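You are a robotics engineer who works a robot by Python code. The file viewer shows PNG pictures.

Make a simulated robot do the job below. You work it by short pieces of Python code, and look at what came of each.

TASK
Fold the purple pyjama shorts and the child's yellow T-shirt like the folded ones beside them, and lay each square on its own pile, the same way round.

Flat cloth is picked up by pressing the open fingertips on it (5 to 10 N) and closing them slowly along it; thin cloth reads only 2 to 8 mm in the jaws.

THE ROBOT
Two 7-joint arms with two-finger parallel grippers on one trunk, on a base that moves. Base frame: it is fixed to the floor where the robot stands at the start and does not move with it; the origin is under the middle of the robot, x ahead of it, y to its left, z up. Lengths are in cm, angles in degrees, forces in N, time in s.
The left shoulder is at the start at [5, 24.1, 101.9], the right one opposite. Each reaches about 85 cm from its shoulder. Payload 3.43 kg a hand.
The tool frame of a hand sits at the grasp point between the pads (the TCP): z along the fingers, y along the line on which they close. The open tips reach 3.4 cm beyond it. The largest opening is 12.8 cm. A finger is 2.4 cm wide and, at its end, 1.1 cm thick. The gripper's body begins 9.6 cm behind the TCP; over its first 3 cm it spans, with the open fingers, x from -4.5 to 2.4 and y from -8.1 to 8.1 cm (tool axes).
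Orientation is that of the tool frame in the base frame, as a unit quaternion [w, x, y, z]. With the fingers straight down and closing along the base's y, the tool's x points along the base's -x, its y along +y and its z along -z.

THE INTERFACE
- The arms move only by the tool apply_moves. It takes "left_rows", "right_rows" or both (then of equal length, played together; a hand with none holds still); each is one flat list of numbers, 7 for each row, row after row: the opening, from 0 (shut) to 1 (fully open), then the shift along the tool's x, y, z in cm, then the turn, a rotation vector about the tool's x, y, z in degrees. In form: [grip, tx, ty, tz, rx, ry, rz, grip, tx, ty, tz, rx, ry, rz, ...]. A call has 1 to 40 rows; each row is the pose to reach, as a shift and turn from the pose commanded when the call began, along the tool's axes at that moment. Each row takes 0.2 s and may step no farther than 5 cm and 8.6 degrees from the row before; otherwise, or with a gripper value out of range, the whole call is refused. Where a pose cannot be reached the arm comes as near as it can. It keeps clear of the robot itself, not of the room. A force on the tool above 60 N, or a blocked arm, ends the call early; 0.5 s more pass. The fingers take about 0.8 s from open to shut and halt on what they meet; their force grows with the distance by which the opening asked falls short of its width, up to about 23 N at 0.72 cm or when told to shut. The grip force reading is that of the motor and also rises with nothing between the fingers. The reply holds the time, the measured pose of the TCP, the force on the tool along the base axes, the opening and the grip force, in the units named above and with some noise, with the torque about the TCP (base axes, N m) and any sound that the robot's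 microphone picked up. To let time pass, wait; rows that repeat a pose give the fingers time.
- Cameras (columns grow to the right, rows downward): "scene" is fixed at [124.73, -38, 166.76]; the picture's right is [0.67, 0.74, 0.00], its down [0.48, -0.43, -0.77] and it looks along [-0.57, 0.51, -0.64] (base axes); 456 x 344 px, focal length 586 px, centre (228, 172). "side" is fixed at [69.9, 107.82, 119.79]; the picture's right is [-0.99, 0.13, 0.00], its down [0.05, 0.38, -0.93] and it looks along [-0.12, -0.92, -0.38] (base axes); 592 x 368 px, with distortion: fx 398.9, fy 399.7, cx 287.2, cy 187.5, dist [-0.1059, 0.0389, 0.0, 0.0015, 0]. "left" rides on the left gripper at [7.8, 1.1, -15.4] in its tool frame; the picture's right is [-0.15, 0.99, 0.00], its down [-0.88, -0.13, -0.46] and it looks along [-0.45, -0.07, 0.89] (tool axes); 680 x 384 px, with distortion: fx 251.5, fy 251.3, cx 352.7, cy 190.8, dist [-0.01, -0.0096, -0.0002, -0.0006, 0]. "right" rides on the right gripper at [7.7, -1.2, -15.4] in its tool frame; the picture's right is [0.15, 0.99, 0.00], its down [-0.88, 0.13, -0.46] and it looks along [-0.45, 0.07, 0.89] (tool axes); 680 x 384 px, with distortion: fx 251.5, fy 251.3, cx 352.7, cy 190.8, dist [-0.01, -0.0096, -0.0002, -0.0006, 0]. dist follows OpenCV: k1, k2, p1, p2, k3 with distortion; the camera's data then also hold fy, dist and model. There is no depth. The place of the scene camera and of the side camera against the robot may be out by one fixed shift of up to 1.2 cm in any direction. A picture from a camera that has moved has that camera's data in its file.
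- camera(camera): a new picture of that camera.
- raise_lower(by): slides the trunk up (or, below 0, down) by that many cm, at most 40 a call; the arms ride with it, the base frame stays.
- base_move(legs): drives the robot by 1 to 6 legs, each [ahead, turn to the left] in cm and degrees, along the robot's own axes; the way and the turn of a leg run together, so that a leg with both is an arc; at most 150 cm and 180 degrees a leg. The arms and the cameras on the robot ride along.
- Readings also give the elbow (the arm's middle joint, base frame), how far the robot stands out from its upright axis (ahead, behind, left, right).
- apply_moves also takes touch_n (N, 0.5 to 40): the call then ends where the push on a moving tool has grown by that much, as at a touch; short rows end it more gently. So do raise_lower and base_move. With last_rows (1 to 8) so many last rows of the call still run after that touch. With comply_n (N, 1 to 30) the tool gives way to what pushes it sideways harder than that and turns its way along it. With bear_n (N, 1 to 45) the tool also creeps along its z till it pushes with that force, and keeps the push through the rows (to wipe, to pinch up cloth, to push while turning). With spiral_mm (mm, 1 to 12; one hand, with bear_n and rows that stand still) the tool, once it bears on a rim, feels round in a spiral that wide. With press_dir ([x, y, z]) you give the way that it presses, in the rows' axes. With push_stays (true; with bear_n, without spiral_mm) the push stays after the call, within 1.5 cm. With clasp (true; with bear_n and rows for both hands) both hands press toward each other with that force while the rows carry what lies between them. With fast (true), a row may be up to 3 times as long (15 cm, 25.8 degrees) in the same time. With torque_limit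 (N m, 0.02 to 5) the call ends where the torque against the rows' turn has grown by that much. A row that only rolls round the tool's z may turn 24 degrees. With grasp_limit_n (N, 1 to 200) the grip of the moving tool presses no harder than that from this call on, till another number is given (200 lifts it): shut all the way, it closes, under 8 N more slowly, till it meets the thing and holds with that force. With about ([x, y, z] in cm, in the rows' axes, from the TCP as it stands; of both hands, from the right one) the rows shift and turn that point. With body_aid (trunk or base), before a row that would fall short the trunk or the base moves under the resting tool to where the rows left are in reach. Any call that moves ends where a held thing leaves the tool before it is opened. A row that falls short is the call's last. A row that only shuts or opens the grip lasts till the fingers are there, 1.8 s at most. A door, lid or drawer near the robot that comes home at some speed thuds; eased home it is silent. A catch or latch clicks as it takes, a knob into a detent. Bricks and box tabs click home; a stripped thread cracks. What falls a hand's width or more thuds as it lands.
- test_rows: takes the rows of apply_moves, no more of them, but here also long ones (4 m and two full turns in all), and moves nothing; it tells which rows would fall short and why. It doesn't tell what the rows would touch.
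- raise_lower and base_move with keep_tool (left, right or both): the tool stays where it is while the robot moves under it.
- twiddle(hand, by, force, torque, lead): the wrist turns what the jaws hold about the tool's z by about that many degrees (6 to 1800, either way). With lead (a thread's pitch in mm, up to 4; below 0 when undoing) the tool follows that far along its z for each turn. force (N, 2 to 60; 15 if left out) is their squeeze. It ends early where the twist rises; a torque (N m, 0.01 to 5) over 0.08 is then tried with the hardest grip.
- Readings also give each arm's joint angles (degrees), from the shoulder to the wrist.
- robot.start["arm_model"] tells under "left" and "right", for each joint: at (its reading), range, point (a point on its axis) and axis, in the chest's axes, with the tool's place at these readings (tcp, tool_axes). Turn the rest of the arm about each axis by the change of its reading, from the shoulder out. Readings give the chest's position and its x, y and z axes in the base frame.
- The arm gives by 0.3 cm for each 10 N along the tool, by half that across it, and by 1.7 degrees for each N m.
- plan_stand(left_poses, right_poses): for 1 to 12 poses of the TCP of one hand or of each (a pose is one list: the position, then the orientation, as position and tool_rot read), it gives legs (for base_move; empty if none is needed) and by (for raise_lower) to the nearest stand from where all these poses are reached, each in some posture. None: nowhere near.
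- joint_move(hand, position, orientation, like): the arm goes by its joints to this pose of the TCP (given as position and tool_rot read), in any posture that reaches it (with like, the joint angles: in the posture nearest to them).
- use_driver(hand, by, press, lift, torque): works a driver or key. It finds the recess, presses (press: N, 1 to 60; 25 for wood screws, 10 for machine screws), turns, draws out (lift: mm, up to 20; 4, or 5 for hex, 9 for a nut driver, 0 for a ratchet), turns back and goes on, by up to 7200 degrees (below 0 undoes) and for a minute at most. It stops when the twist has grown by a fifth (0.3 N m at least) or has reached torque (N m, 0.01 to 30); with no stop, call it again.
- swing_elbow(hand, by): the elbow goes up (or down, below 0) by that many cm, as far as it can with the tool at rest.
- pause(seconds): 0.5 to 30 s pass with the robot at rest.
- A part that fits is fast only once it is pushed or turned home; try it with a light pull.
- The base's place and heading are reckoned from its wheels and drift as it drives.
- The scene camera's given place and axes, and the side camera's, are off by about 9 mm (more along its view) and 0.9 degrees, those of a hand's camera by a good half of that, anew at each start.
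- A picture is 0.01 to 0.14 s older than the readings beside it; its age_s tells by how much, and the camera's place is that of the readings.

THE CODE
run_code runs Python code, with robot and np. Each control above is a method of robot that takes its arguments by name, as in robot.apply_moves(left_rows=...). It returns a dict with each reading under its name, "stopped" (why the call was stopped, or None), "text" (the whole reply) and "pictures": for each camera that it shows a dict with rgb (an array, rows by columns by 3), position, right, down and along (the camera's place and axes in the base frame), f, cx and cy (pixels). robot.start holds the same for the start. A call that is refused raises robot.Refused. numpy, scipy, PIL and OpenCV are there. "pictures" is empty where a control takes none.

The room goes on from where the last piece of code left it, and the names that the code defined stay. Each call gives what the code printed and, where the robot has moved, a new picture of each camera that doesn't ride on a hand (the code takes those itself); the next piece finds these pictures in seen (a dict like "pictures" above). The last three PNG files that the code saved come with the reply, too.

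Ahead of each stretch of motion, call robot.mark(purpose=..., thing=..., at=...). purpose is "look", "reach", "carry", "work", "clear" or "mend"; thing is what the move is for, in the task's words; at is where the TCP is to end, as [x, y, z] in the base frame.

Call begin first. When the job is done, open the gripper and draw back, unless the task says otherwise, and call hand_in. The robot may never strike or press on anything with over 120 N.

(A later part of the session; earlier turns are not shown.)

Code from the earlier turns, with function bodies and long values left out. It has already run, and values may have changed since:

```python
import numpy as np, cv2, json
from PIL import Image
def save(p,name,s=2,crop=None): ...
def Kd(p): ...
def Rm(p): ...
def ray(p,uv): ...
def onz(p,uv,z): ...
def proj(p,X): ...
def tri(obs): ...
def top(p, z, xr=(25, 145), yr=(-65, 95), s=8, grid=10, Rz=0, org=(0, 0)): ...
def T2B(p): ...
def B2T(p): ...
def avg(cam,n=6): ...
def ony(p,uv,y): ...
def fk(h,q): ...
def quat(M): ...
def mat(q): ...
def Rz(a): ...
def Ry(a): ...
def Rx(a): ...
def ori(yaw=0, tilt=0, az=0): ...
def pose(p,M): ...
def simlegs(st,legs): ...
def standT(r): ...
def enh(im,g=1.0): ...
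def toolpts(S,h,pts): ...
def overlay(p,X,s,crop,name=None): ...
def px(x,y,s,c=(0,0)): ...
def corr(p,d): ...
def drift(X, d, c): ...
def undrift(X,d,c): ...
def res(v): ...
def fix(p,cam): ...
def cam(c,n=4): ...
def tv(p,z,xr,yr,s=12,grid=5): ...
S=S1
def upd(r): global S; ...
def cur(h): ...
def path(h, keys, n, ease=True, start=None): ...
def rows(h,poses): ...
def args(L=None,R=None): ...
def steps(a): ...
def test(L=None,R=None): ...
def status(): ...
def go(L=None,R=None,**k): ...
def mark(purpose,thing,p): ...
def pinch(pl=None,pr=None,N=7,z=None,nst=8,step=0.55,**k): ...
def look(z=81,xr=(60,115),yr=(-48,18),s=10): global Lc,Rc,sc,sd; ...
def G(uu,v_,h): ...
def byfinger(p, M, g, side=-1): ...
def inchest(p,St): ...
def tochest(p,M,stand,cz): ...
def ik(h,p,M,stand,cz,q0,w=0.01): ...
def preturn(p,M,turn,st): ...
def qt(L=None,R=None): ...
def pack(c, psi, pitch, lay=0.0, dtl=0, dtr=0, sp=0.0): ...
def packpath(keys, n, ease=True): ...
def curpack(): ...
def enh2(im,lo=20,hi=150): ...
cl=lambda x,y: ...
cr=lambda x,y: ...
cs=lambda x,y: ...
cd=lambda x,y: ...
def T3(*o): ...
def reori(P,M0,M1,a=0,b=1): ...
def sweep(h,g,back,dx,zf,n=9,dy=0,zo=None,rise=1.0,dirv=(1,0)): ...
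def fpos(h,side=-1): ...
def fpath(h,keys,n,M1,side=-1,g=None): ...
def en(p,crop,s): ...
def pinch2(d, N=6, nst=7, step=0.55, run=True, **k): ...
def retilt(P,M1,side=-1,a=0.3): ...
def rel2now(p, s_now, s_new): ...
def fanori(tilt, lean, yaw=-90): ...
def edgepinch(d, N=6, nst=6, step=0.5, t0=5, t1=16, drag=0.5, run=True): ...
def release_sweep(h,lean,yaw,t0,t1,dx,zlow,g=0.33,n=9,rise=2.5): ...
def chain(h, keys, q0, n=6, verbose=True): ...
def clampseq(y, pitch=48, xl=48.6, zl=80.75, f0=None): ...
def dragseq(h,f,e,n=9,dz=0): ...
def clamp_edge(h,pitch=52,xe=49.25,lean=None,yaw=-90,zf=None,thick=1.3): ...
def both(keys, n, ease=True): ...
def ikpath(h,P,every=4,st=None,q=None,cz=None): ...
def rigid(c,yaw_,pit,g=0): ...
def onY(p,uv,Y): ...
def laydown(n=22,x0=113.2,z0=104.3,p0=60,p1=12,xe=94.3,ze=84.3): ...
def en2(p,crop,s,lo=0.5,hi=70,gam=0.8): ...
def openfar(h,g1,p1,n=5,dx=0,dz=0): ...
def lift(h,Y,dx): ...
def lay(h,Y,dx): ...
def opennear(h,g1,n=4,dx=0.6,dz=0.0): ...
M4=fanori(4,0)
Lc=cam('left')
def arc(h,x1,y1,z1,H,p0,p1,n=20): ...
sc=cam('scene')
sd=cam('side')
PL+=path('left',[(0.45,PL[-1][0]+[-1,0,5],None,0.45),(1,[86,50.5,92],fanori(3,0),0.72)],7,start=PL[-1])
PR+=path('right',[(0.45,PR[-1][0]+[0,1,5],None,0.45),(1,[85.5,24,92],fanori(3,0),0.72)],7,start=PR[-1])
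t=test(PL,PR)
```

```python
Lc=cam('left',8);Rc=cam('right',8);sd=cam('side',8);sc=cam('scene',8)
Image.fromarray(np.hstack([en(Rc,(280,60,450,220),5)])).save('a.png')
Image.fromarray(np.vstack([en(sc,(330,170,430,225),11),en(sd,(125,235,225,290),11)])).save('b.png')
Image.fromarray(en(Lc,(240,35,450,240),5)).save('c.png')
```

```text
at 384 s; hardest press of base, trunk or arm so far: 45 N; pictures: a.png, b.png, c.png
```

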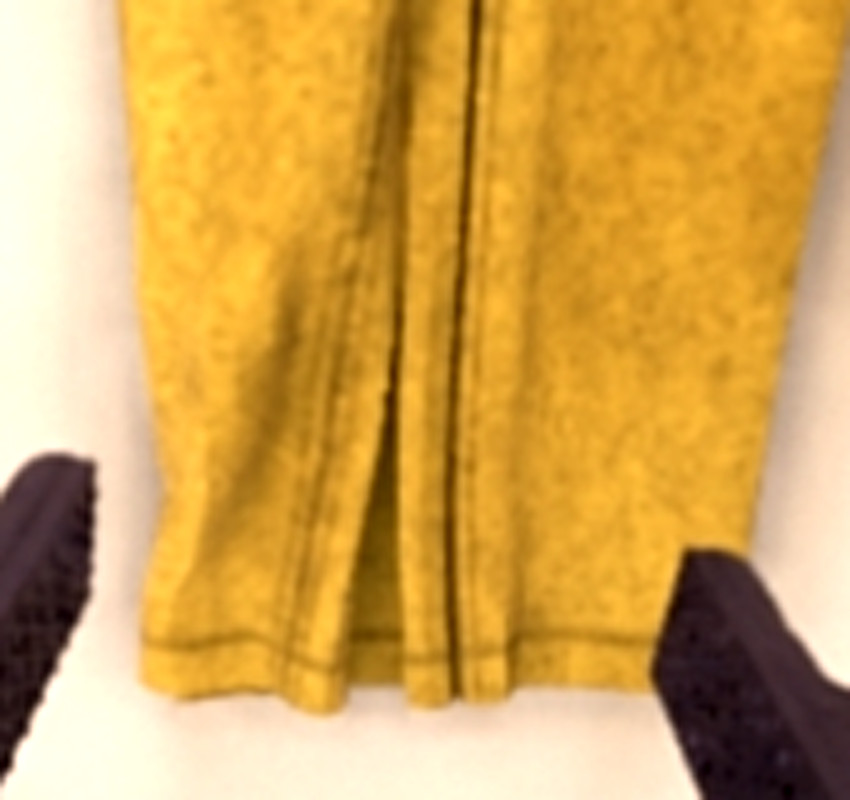

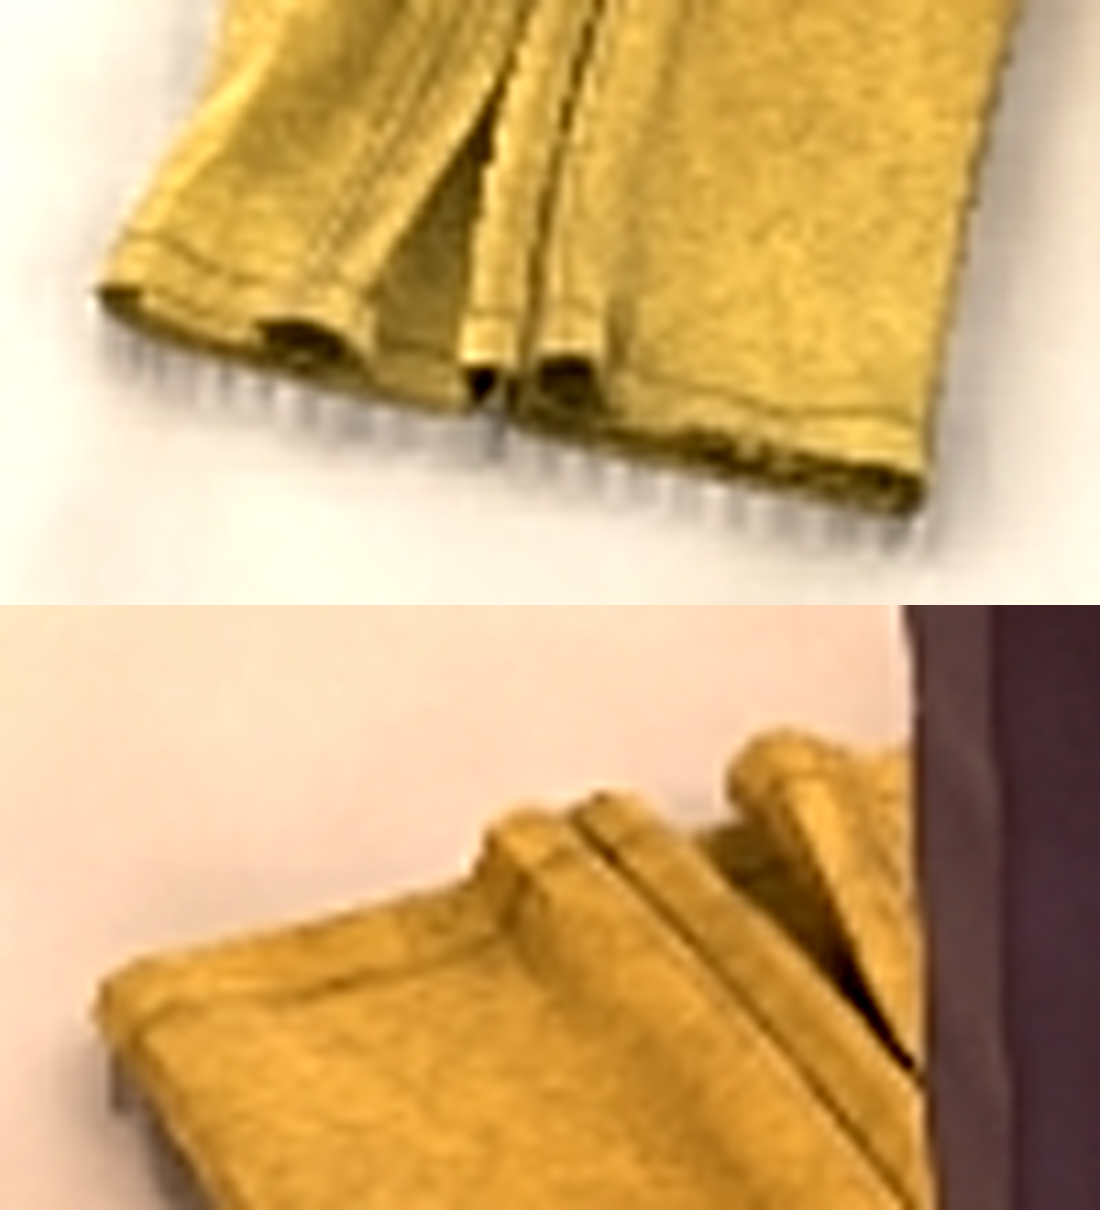

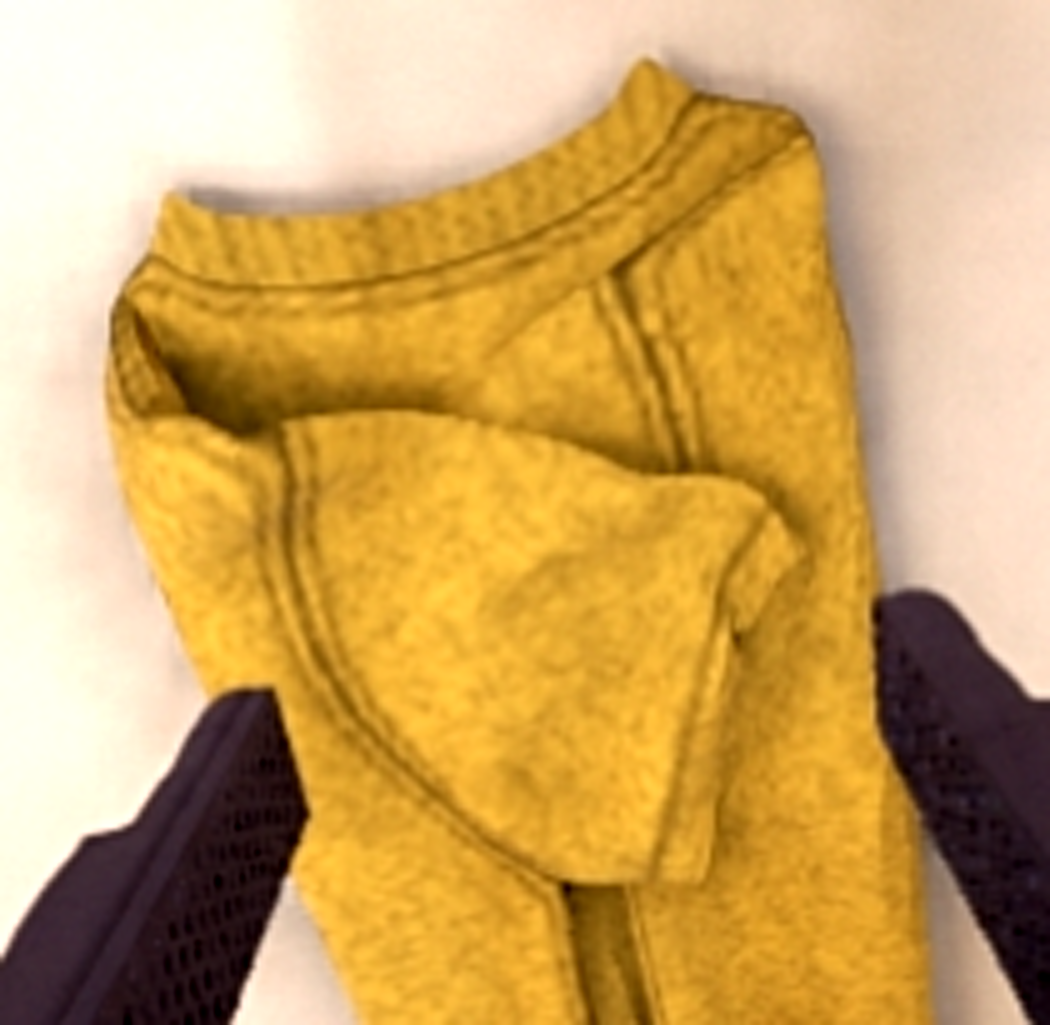

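```python
M5=ori(-90+5.6)
aL=np.array([84.6,53.2,82.0]);aR=np.array([87.9,19.4,81.7])
PL=path('left',[(0.6,aL+[0.2,-0.3,3.5],M5,0.78),(1,aL,M5,0.78)],7)
PR=path('right',[(0.6,aR+[-0.3,0.5,3.5],M5,0.69),(1,aR,M5,0.69)],7)
mark('mend',"child's yellow T-shirt",[87.9,19.4,80.6]);go(PL,PR)
aL[2]=81.2;aR[2]=81.0
PL=[(aL,M5,0.78)]*9+[(aL,M5,0.78+0.04*min(1,(i+1)/3)) for i in range(6)]+[(aL,M5,0.82)]*2
PR=[(aR,M5,0.69)]*9+[(aR,M5,0.69+0.19*(i+1)/6) for i in range(6)]+[(aR,M5,0.88)]*2
go(PL,PR,bear_n=5)
look(81,(66,102),(8,66),12)
```

```text
["left joints allow a turn about the tool's z of: [130.0, -210.0]", "right joints allow a turn about the tool's z of: [240.0, -110.0]", 'hardest press of base, trunk or arm so far: 45 N', 'stops so far: 2']
left tip [84.57 53.12 81.96] z [-0.   -0.01 -1.  ] y [ 1.   0.1 -0. ] open 9.92 gf 0.1 F [1.0, 0.5, 1.3] q [91.8, 22.4, -99.8, 66.0, 95.5, -82.2, -41.9] elb [ 61.34  71.93 112.7 ]
right tip [87.88 19.41 81.71] z [ 0. -0. -1.] y [0.99 0.1  0.  ] open 8.83 gf 0.0 F [-0.7, 0.5, 0.7] q [96.6, 19.8, -112.5, 55.7, -73.3, 77.0, -62.5] elb [ 62.2    4.92 114.7 ]
stand [27.2 37.2  0.4] chest z 112.09 clock 386.1 stopped None
["left joints allow a turn about the tool's z of: [130.0, -210.0]", "right joints allow a turn about the tool's z of: [240.0, -110.0]", 'hardest press of base, trunk or arm so far: 45 N', 'stops so far: 2']
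left tip [84.57 53.22 80.57] z [-0.  0. -1.] y [ 1.   0.1 -0. ] open 10.48 gf 0.0 F [-0.6, 0.3, 4.7] q [90.3, 22.0, -99.9, 65.2, 94.5, -81.3, -42.1] elb [ 61.46  71.68 111.9 ]
right tip [87.97 19.43 80.56] z [ 0.    0.01 -1.  ] y [1.   0.09 0.  ] open 11.28 gf 0.1 F [-0.4, 2.3, 5.0] q [95.1, 19.5, -112.4, 54.6, -73.5, 76.1, -62.8] elb [ 62.36   5.08 114.  ]
stand [27.2 37.2  0.4] chest z 112.09 clock 389.9 stopped None
at 390 s; hardest press of base, trunk or arm so far: 45 N; pictures: scene, side, h.png, f.png, t1.png
```

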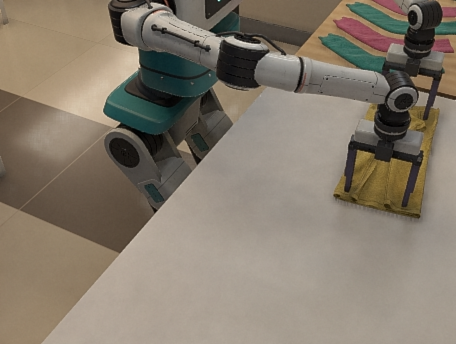

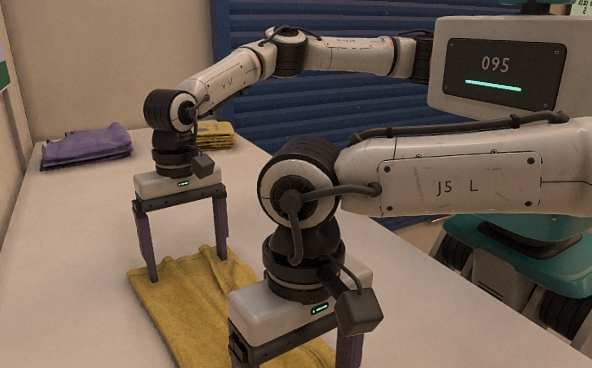

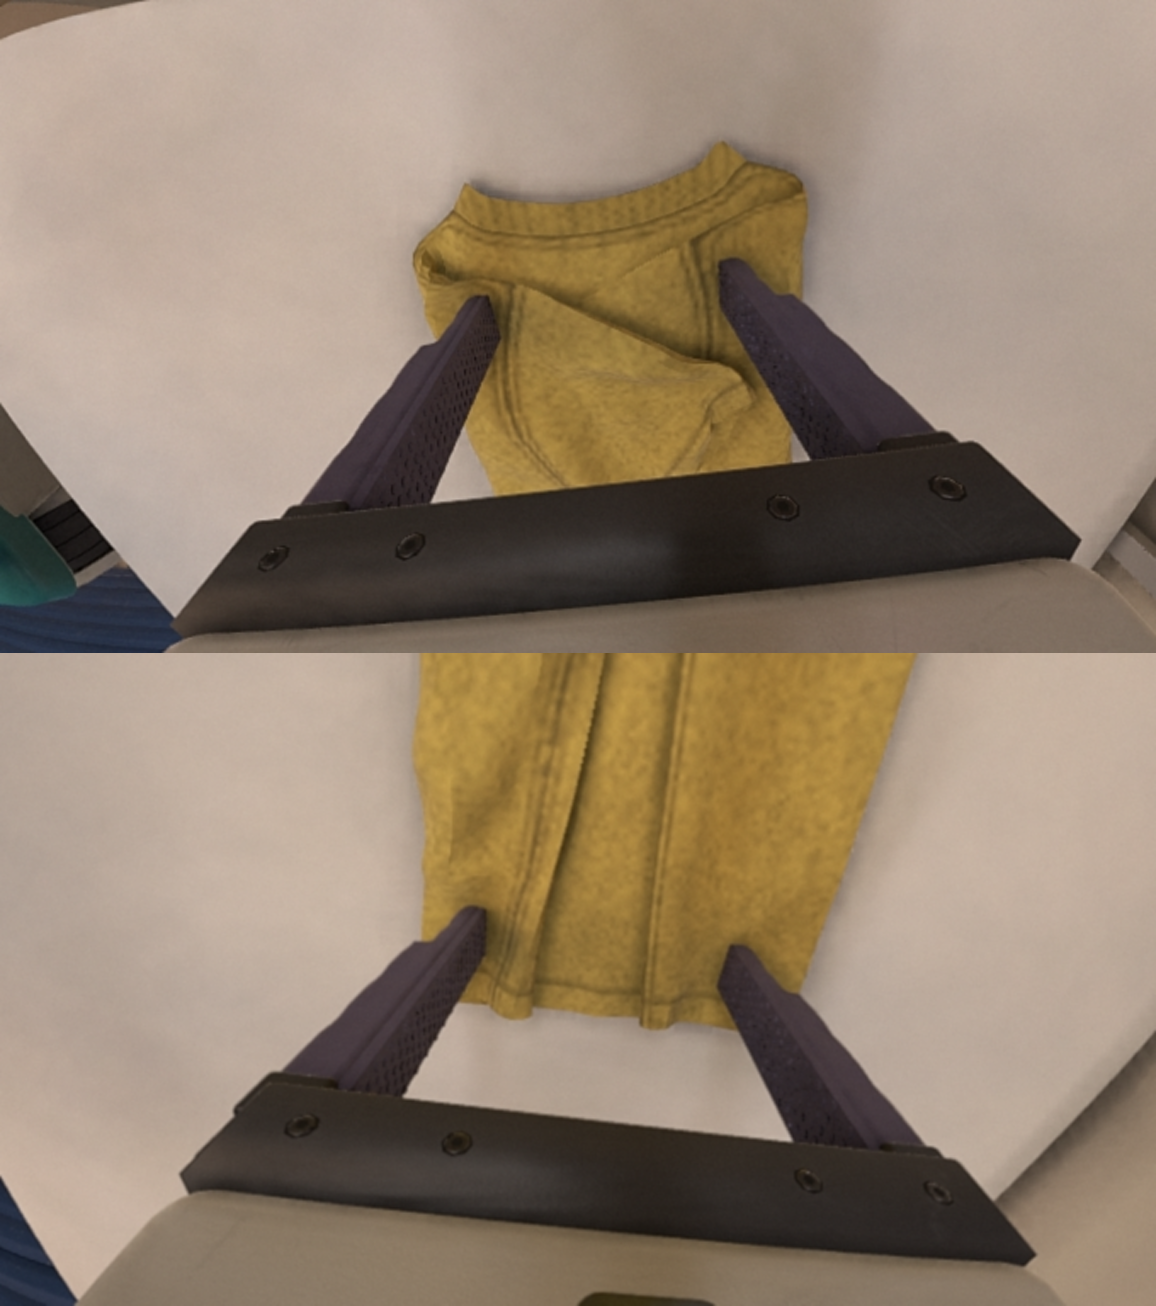

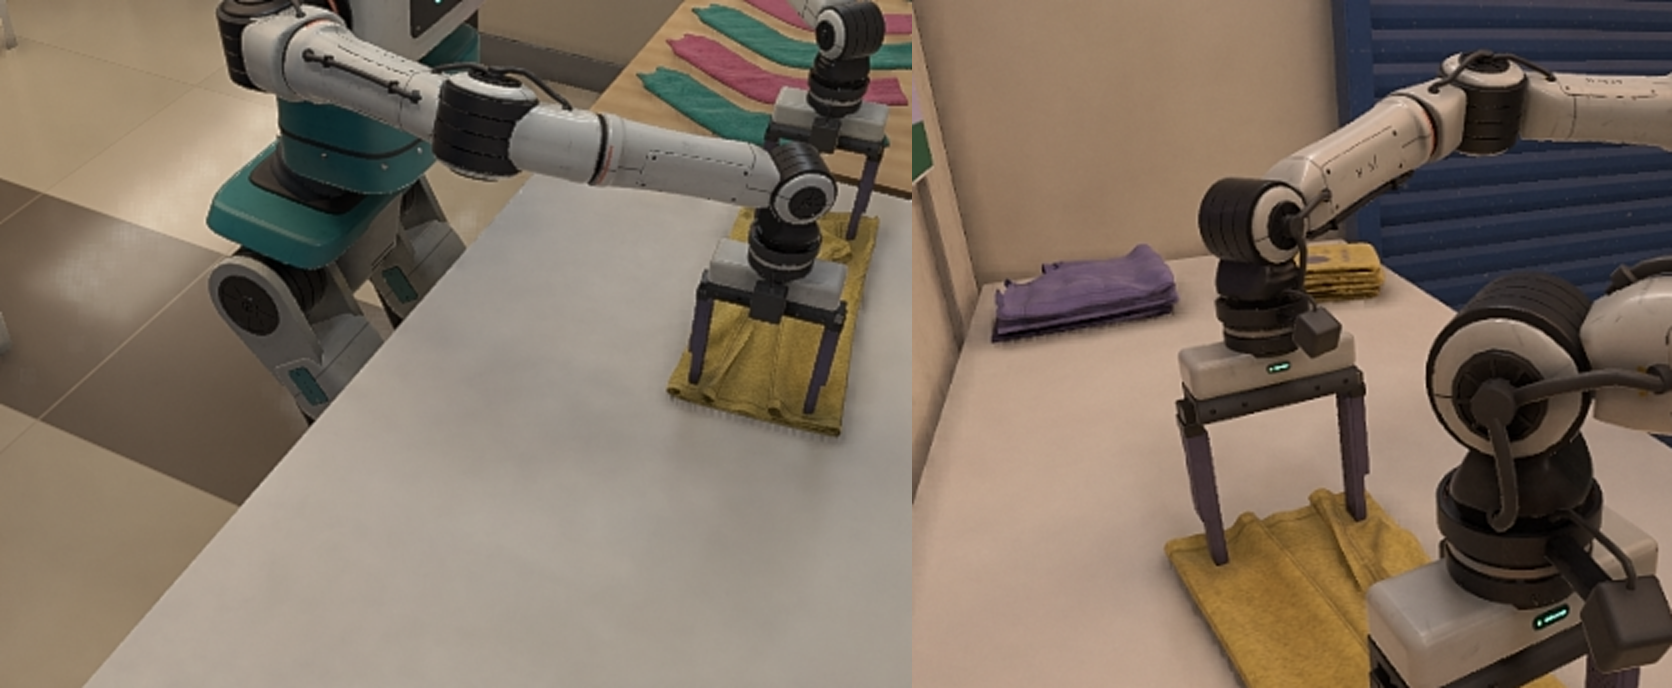

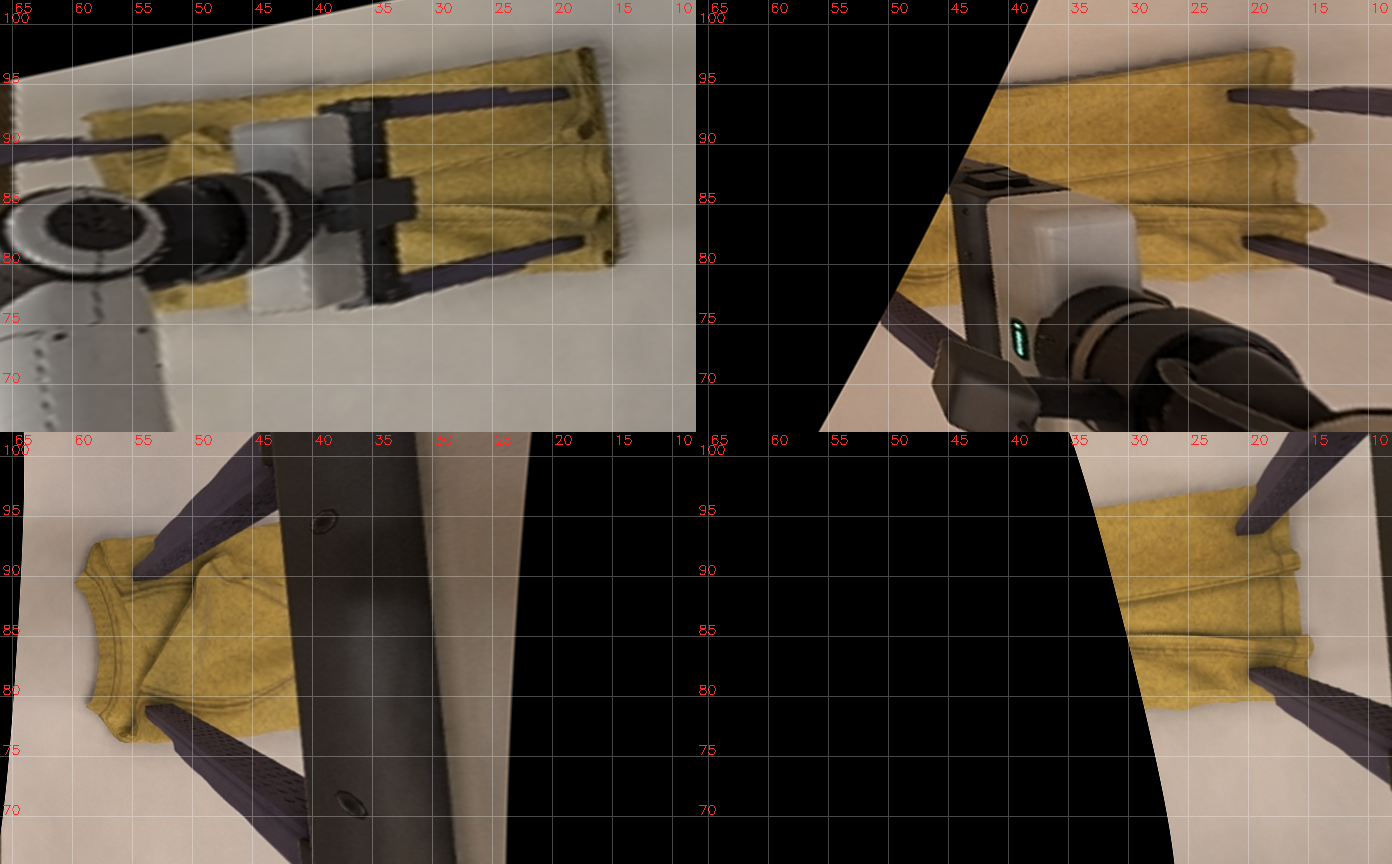

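```python
pl,_=cur('left');pr,_=cur('right');c0=(pl+pr)/2;d0=np.linalg.norm((pl-pr)[:2]);th0=np.degrees(np.arctan2(*(pl-pr)[[1,0]]))
c_1=np.array([77.8,34.5,c0[2]]);n=26;PL=[];PR=[]
for i in range(n):
    u=(i+1)/n;u=.55*u+.45*(3*u**2-2*u**3);th=th0+(180-th0)*u;w=1-(1-u)**1.7
    c=c0+(c_1-c0)*w;dv=np.array([np.cos(np.radians(th)),np.sin(np.radians(th)),0]);d=d0+0.25*u
    pit=24*np.clip((u-0.15)/0.85,0,1)
    a=c+dv*d/2;a[2]=pl[2];b=c-dv*d/2;b[2]=pr[2]+0.9*np.sin(np.radians(pit))
    PL.append((a,ori(th-180),0.82));PR.append((b,ori(th-180,pit,th-180),0.88))
ql=ikpath('left',PL,5);qr=ikpath('right',PR,5);t=test(PL,PR)
st=standT(S)
for h,P,q,sg in(('left',PL,ql,1),('right',PR,qr,-1)):
    Y=34.5+7.1*sg
    chain(h,[(P[-1][0],P[-1][1],st,112),([58,Y,82],fanori(4,-6*sg),st,112),([60,Y,80.3],fanori(12,-6*sg),st,112),([76,Y,96],fanori(10,-6*sg),st,112),([92.6,Y,82],fanori(12,-6*sg),st,112)],q)
```

```text
left [79. 52. 81.] [  91.   29. -100.   83.   92.  -80.  -18.] 0.0 [ 60.  75. 112.]
  left [72. 49. 81.] [  92.   31. -101.  100.   90.  -80.   15.] 0.0 [ 59.  76. 113.]
  left [66. 44. 81.] [  92.   26. -101.  110.   88.  -80.   49.] 0.0 [ 61.  74. 113.]
  left [62. 39. 81.] [  92.   17. -101.  111.   88.  -80.   78.] 0.0 [ 62.  69. 113.]
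  left [61. 35. 81.] [  92.    9. -100.  107.   89.  -80.   95.] 0.0 [ 63.  65. 113.]
  left [61. 34. 81.] [  92.    8. -100.  106.   89.  -80.   98.] 0.0 [ 63.  64. 113.]
  right [90. 20. 81.] [  93.   14. -111.   44.  -73.   78.  -81.] 0.0 [ 63.   8. 113.]
  right [92. 22. 81.] [  92.    6. -111.   36.  -78.   79.  -97.] 0.0 [ 63.  12. 112.]
  right [94. 25. 81.] [  92.    2. -112.   37.  -83.   74. -110.] 0.0 [ 63.  14. 112.]
  right [95. 30. 81.] [  93.    1. -113.   44.  -88.   67. -118.] 0.0 [ 63.  15. 113.]
  right [95. 34. 81.] [  93.    2. -113.   51.  -93.   60. -123.] 0.0 [ 63.  14. 113.]
  right [95. 34. 81.] [  93.    2. -113.   52.  -93.   59. -124.] 0.0 [ 63.  14. 113.]
left_rows max step 1.61 4.0
right_rows max step 0.93 4.2
every row is in reach
  left [58. 42. 82.] [  97.   26. -104.  129.   83.  -73.   13.] 0.01 [ 60.  73. 115.]
  left [60. 42. 80.] [  96.   25. -108.  131.   70.  -73.   19.] 0.0 [ 61.  73. 114.]
  left [76. 42. 96.] [107.  23. -93.  94.  99. -83. -20.] 0.01 [ 60.  72. 121.]
  left [93. 42. 82.] [ 89.   4. -98.  44.  92. -71. -50.] 0.01 [ 63.  62. 111.]
  right [58. 27. 82.] [ 105.   37. -113.  135.  -96.   67.    8.] 0.01 [ 58.  -4. 118.]
  right [60. 27. 80.] [ 102.   36. -116.  138. -111.   67.   15.] 0.0 [ 58.  -3. 117.]
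  right [76. 27. 96.] [ 114.   33. -101.  100.  -77.   79.  -24.] 0.01 [ 57.  -2. 123.]
  right [93. 27. 82.] [  93.   14. -105.   53.  -82.   67.  -51.] 0.01 [ 63.   8. 113.]
at 390 s; hardest press of base, trunk or arm so far: 45 N; pictures: scene, side
```

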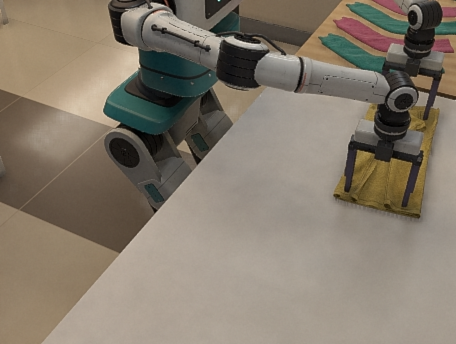

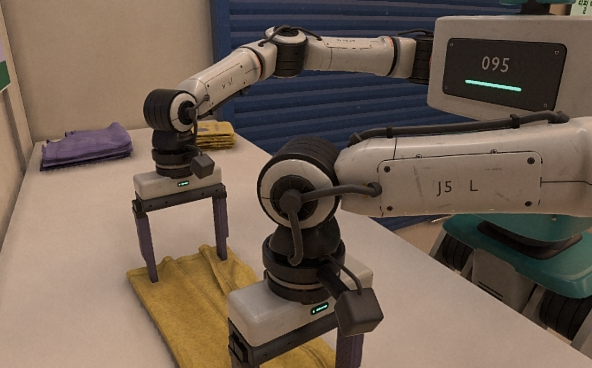

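```python
PL=[];PR=[]
for i in range(n):
    u=(i+1)/n;u=.55*u+.45*(3*u**2-2*u**3);th=th0+(180-th0)*u;w=1-(1-u)**2.4
    c=c0+(c_1-c0)*w;dv=np.array([np.cos(np.radians(th)),np.sin(np.radians(th)),0]);d=d0+0.25*u
    pit=24*np.clip((u-0.12)/0.85,0,1)
    a=c+dv*d/2;a[2]=pl[2];b=c-dv*d/2;b[2]=pr[2]+0.9*np.sin(np.radians(pit))
    PL.append((a,ori(th-180),0.82));PR.append((b,ori(th-180,pit,th-180),0.88))
ikpath('right',PR,5);t=test(PL,PR)
if 'every row' in t:
    mark('work',"child's yellow T-shirt",PL[-1][0]);go(PL,PR,bear_n=4)
    look(81,(48,104),(14,56),11)
```

```text
right [89. 20. 81.] [  94.   16. -112.   48.  -74.   77.  -78.] 0.0 [ 63.   7. 113.]
  right [91. 21. 81.] [  94.   10. -113.   44.  -78.   77.  -93.] 0.0 [ 63.  10. 113.]
  right [93. 25. 81.] [  94.    5. -114.   44.  -83.   72. -106.] 0.0 [ 63.  13. 113.]
  right [94. 30. 81.] [  94.    2. -115.   48.  -88.   65. -115.] 0.0 [ 63.  14. 113.]
  right [95. 34. 81.] [  94.    2. -115.   53.  -92.   59. -122.] 0.0 [ 63.  14. 113.]
  right [95. 34. 81.] [  94.    1. -115.   52.  -92.   59. -124.] 0.0 [ 63.  14. 113.]
left_rows max step 1.65 4.0
right_rows max step 0.97 4.2
every row is in reach
["left joints allow a turn about the tool's z of: [270.0, -70.0]", "right joints allow a turn about the tool's z of: [290.0, -50.0]", 'hardest press of base, trunk or arm so far: 45 N', 'stops so far: 2']
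left tip [60.76 34.43 80.56] z [ 0.01  0.   -1.  ] y [0. 1. 0.] open 10.48 gf 0.0 F [-1.2, 1.8, 4.3] q [87.5, 7.8, -96.3, 106.2, 85.5, -84.5, 98.3] elb [ 62.94  64.24 110.5 ]
right tip [94.87 34.41 80.99] z [ 0.41 -0.   -0.91] y [-0.  1. -0.] open 11.28 gf 0.1 F [-0.3, 0.6, 4.7] q [94.2, 2.9, -114.2, 55.0, -93.7, 58.8, -122.1] elb [ 63.5   13.91 113.6 ]
stand [27.2 37.2  0.4] chest z 112.09 clock 395.5 stopped None
at 395 s; hardest press of base, trunk or arm so far: 45 N; pictures: scene, side, h.png, f.png, t1.png
```

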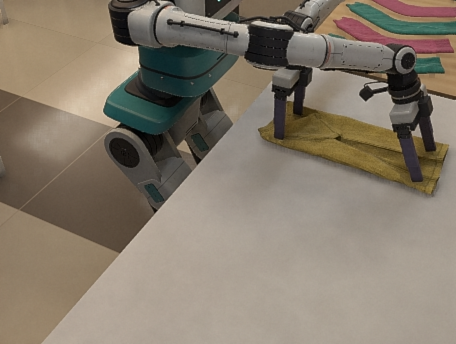

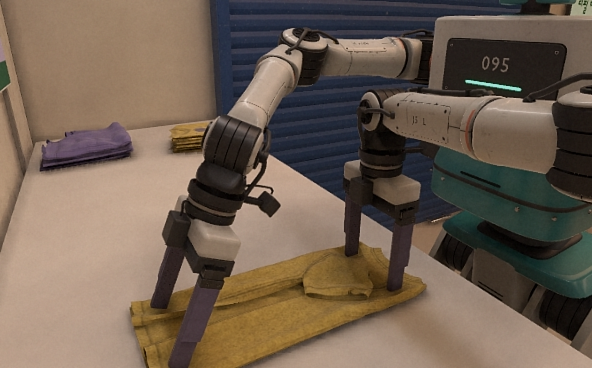

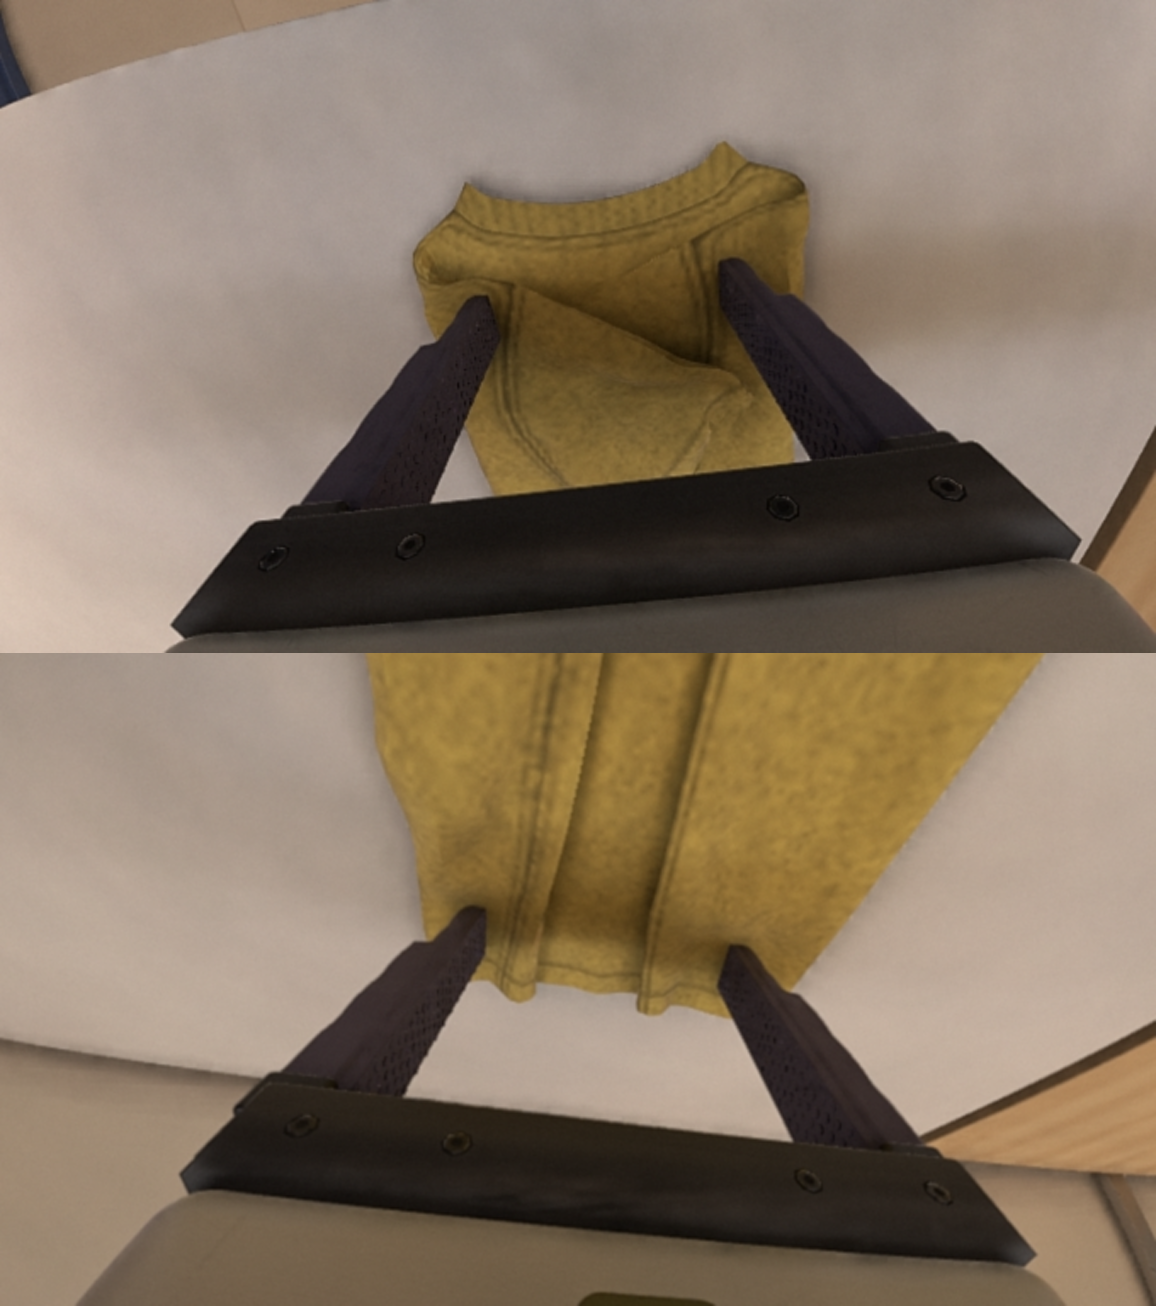

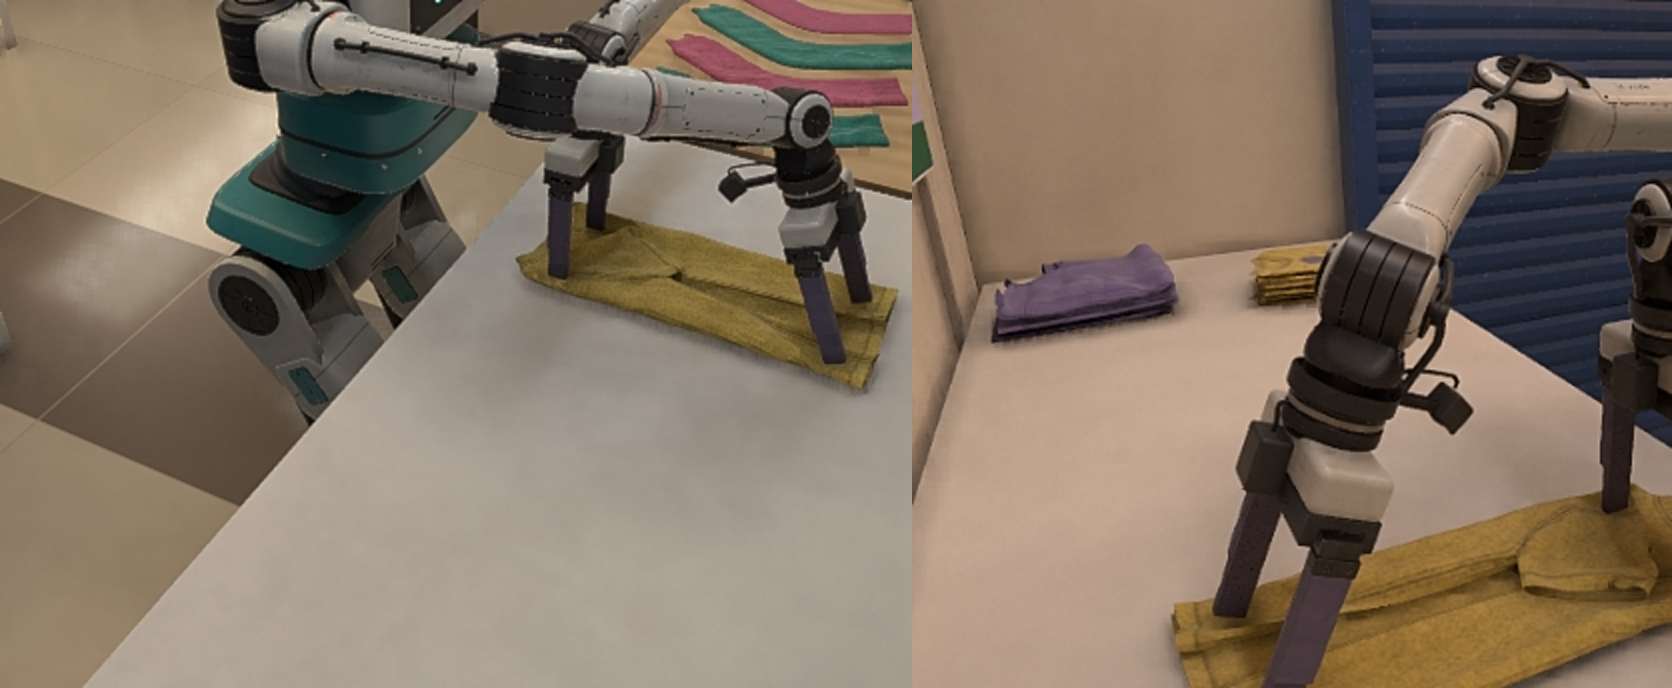

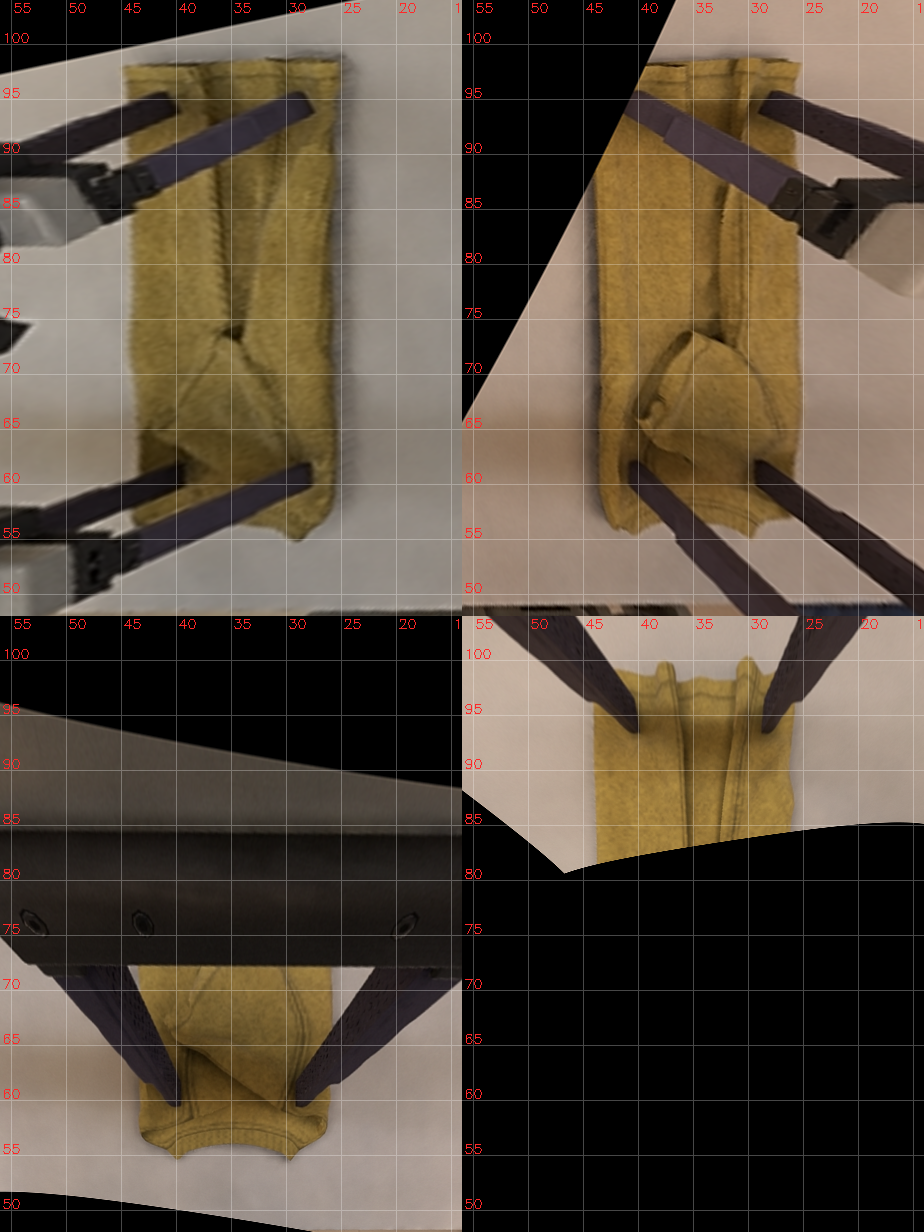

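```python
pl,Ml=cur('left');pr,Mr=cur('right')
ML=fanori(4,-6);MR=fanori(4,6)
PL=path('left',[(0.2,pl+[0,0,4.5],Ml,0.82),(0.65,[58.5,42,88],ML,0.5),(1,[57.5,41.9,84],ML,0.45)],26)
PR=path('right',[(0.2,pr+[-1,0,4.5],Mr,0.88),(0.7,[68,26,90],MR,0.5),(1,[57.5,27.7,84],MR,0.45)],26)
t=test(PL,PR)
if 'every row' in t:
    mark('reach',"child's yellow T-shirt",[57.5,41.9,80.4]);go(PL,PR)
    Lc=cam('left');Rc=cam('right');sd=cam('side');sc=cam('scene')
    Image.fromarray(np.hstack([tv(Lc,80.7,(48,76),(24,50),28),tv(Rc,80.7,(48,76),(18,44),28)])).save('a.png')
    Image.fromarray(np.hstack([tv(sc,81,(48,104),(20,50),14),tv(sd,81,(48,104),(20,50),14)])).save('b.png')
```

```text
left_rows max step 1.3 9.5
right_rows max step 3.28 8.8
every row is in reach
Traceback (most recent call last):
  File "code134", line 7, in <module>
    mark('reach',"child's yellow T-shirt",[57.5,41.9,80.4]);go(PL,PR)
                                                            ~~^^^^^^^
  File "code11", line 46, in go
    r=upd(robot.apply_moves(**args(L,R),**k))
          ~~~~~~~~~~~~~~~~~^^^^^^^^^^^^^^^^^
Refused: row 9 steps farther than a row can; nothing moved
at 395 s; hardest press of base, trunk or arm so far: 45 N; pictures: scene, side
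```

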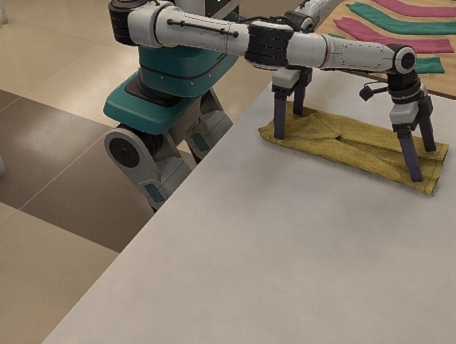

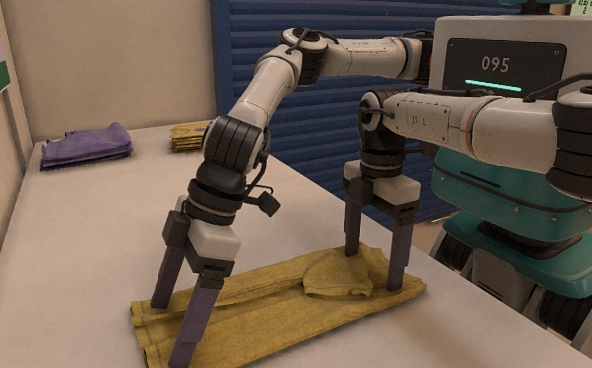

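```python
PL=path('left',[(0.16,pl+[0,0,4.5],Ml,0.82),(0.76,[58.2,42,87.5],ML,0.5),(1,[57.5,41.9,84],ML,0.45)],24)
PR=path('right',[(0.16,pr+[-1,0,4.5],Mr,0.88),(0.76,[65,26.3,89],MR,0.5),(1,[57.5,27.7,84],MR,0.45)],24)
t=test(PL,PR)
if 'every row' in t:
    mark('reach',"child's yellow T-shirt",[57.5,41.9,80.4]);go(PL,PR)
    Lc=cam('left');Rc=cam('right');sd=cam('side');sc=cam('scene')
    Image.fromarray(np.hstack([tv(Lc,80.7,(48,76),(24,50),28),tv(Rc,80.7,(48,76),(18,44),28)])).save('a.png')
    Image.fromarray(np.hstack([tv(sc,81,(48,104),(20,50),14),tv(sd,81,(48,104),(20,50),14)])).save('b.png')
```

```text
left_rows max step 1.1 7.7
right_rows max step 3.22 7.9
every row is in reach
["left joints allow a turn about the tool's z of: [180.0, -160.0]", "right joints allow a turn about the tool's z of: [160.0, -180.0]", 'hardest press of base, trunk or arm so far: 45 N', 'stops so far: 2']
left tip [57.5  41.87 83.83] z [ 0.06 -0.1  -0.99] y [1.   0.01 0.06] open 5.92 gf 0.0 F [0.7, 0.6, 0.0] q [89.4, 27.2, -92.9, 130.1, 82.9, -82.9, 12.9] elb [ 60.38  74.3  111.7 ]
right tip [57.43 27.69 83.97] z [ 0.06  0.11 -0.99] y [1.   0.   0.06] open 5.89 gf 0.1 F [-0.1, 0.8, -0.8] q [112.5, 36.5, -115.7, 137.3, -90.6, 63.3, 7.9] elb [ 56.93  -3.28 121.3 ]
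stand [27.2 37.2  0.4] chest z 112.12 clock 401.1 stopped None
at 401 s; hardest press of base, trunk or arm so far: 45 N; pictures: scene, side, a.png, b.png
```

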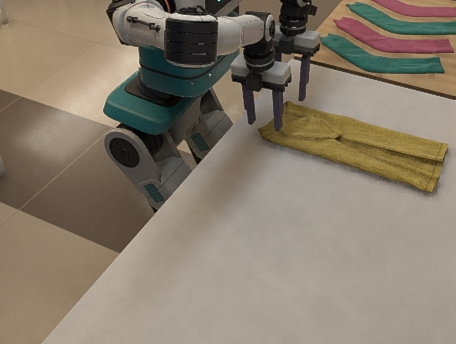

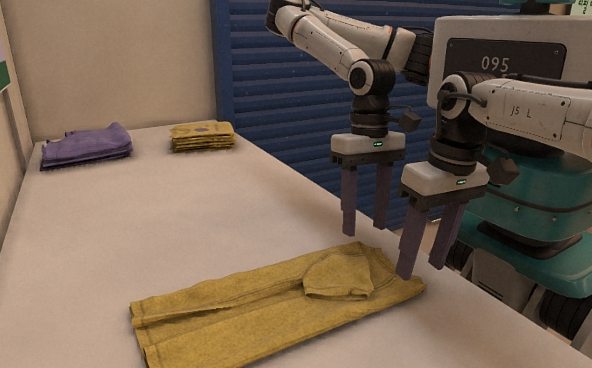

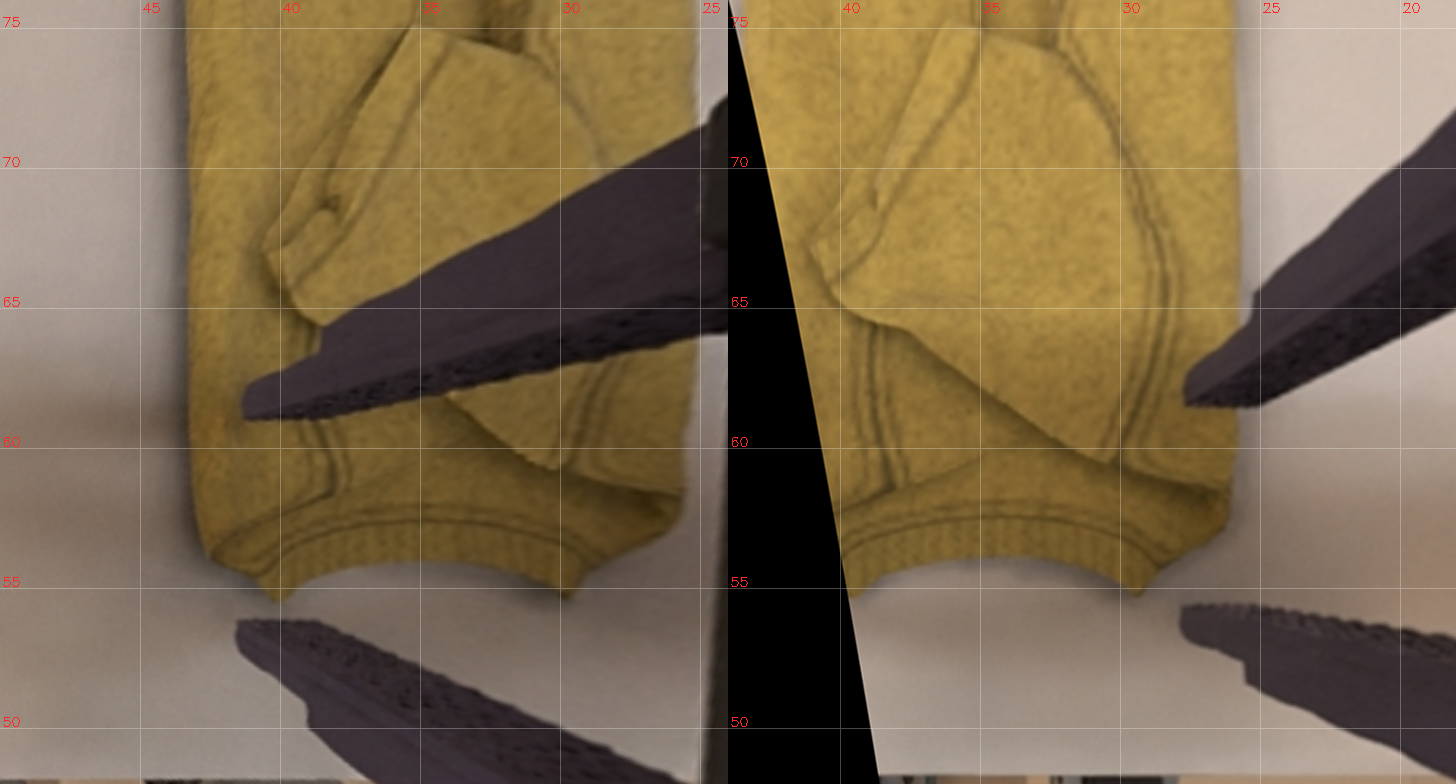

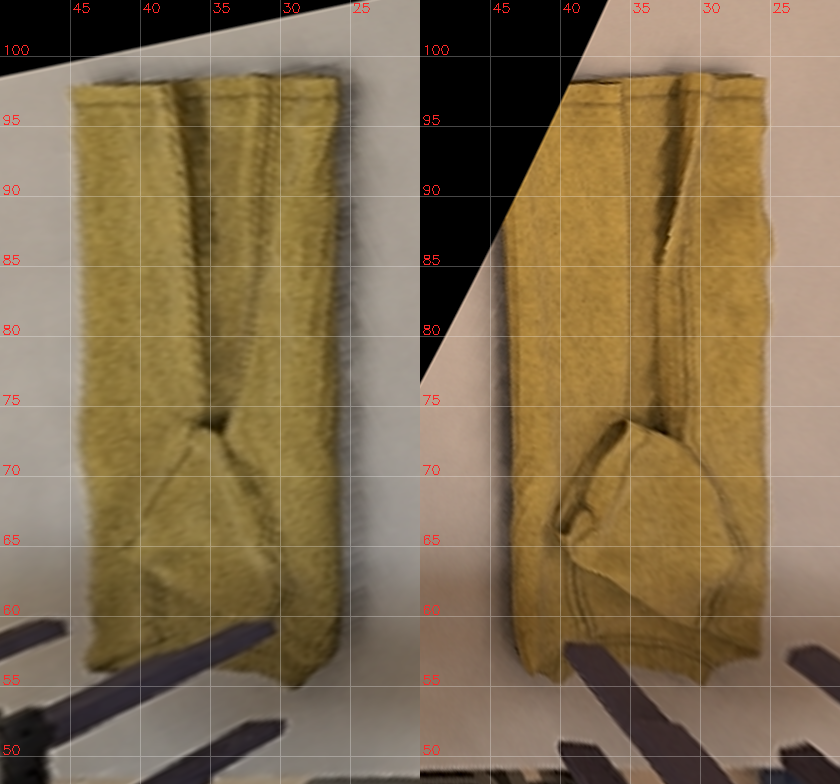

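```python
dd={'left':([57.2,41.65,81.1],-6,-90),'right':([57.9,27.55,81.1],6,-90)}
o=edgepinch(dd,N=6.5,nst=9,step=0.55,t0=4.5,t1=11,drag=0.3,run=False)
t=test([(p-[0,0,0.8],M,g) for p,M,g in o['left']],[(p-[0,0,0.8],M,g) for p,M,g in o['right']])
if 'every row' in t:
    r=edgepinch(dd,N=6.5,nst=9,step=0.55,t0=4.5,t1=11,drag=0.3)
    Lc=cam('left');Rc=cam('right');sd=cam('side');sc=cam('scene')
    Image.fromarray(np.vstack([en(Lc,(230,90,480,260),4),en(Rc,(230,90,480,260),4)])).save('a.png')
    Image.fromarray(np.hstack([en(sd,(290,200,450,320),6),en(sc,(240,70,360,190),6)])).save('b.png')
```

```text
left_rows max step 2.32 1.1
right_rows max step 2.39 0.9
every row is in reach
["left joints allow a turn about the tool's z of: [200.0, -170.0]", "right joints allow a turn about the tool's z of: [160.0, -200.0]", 'hardest press of base, trunk or arm so far: 45 N', 'stops so far: 2']
left tip [59.45 41.51 80.5 ] z [ 0.2  -0.11 -0.97] y [0.98 0.   0.2 ] open 0.78 gf 7.3 F [-1.9, 0.2, 6.7] q [86.2, 25.7, -98.8, 131.7, 67.7, -81.9, 17.1] elb [ 60.65  73.56 109.9 ]
right tip [60.19 27.68 80.49] z [ 0.19  0.1  -0.98] y [0.98 0.   0.19] open 0.62 gf 5.8 F [-0.3, -0.4, 7.9] q [107.3, 34.2, -120.0, 137.2, -108.2, 62.8, 16.0] elb [ 58.34  -2.3  119.1 ]
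stand [27.2 37.2  0.4] chest z 112.13 clock 406.3 stopped None
at 406 s; hardest press of base, trunk or arm so far: 45 N; pictures: scene, side, a.png, b.png
```

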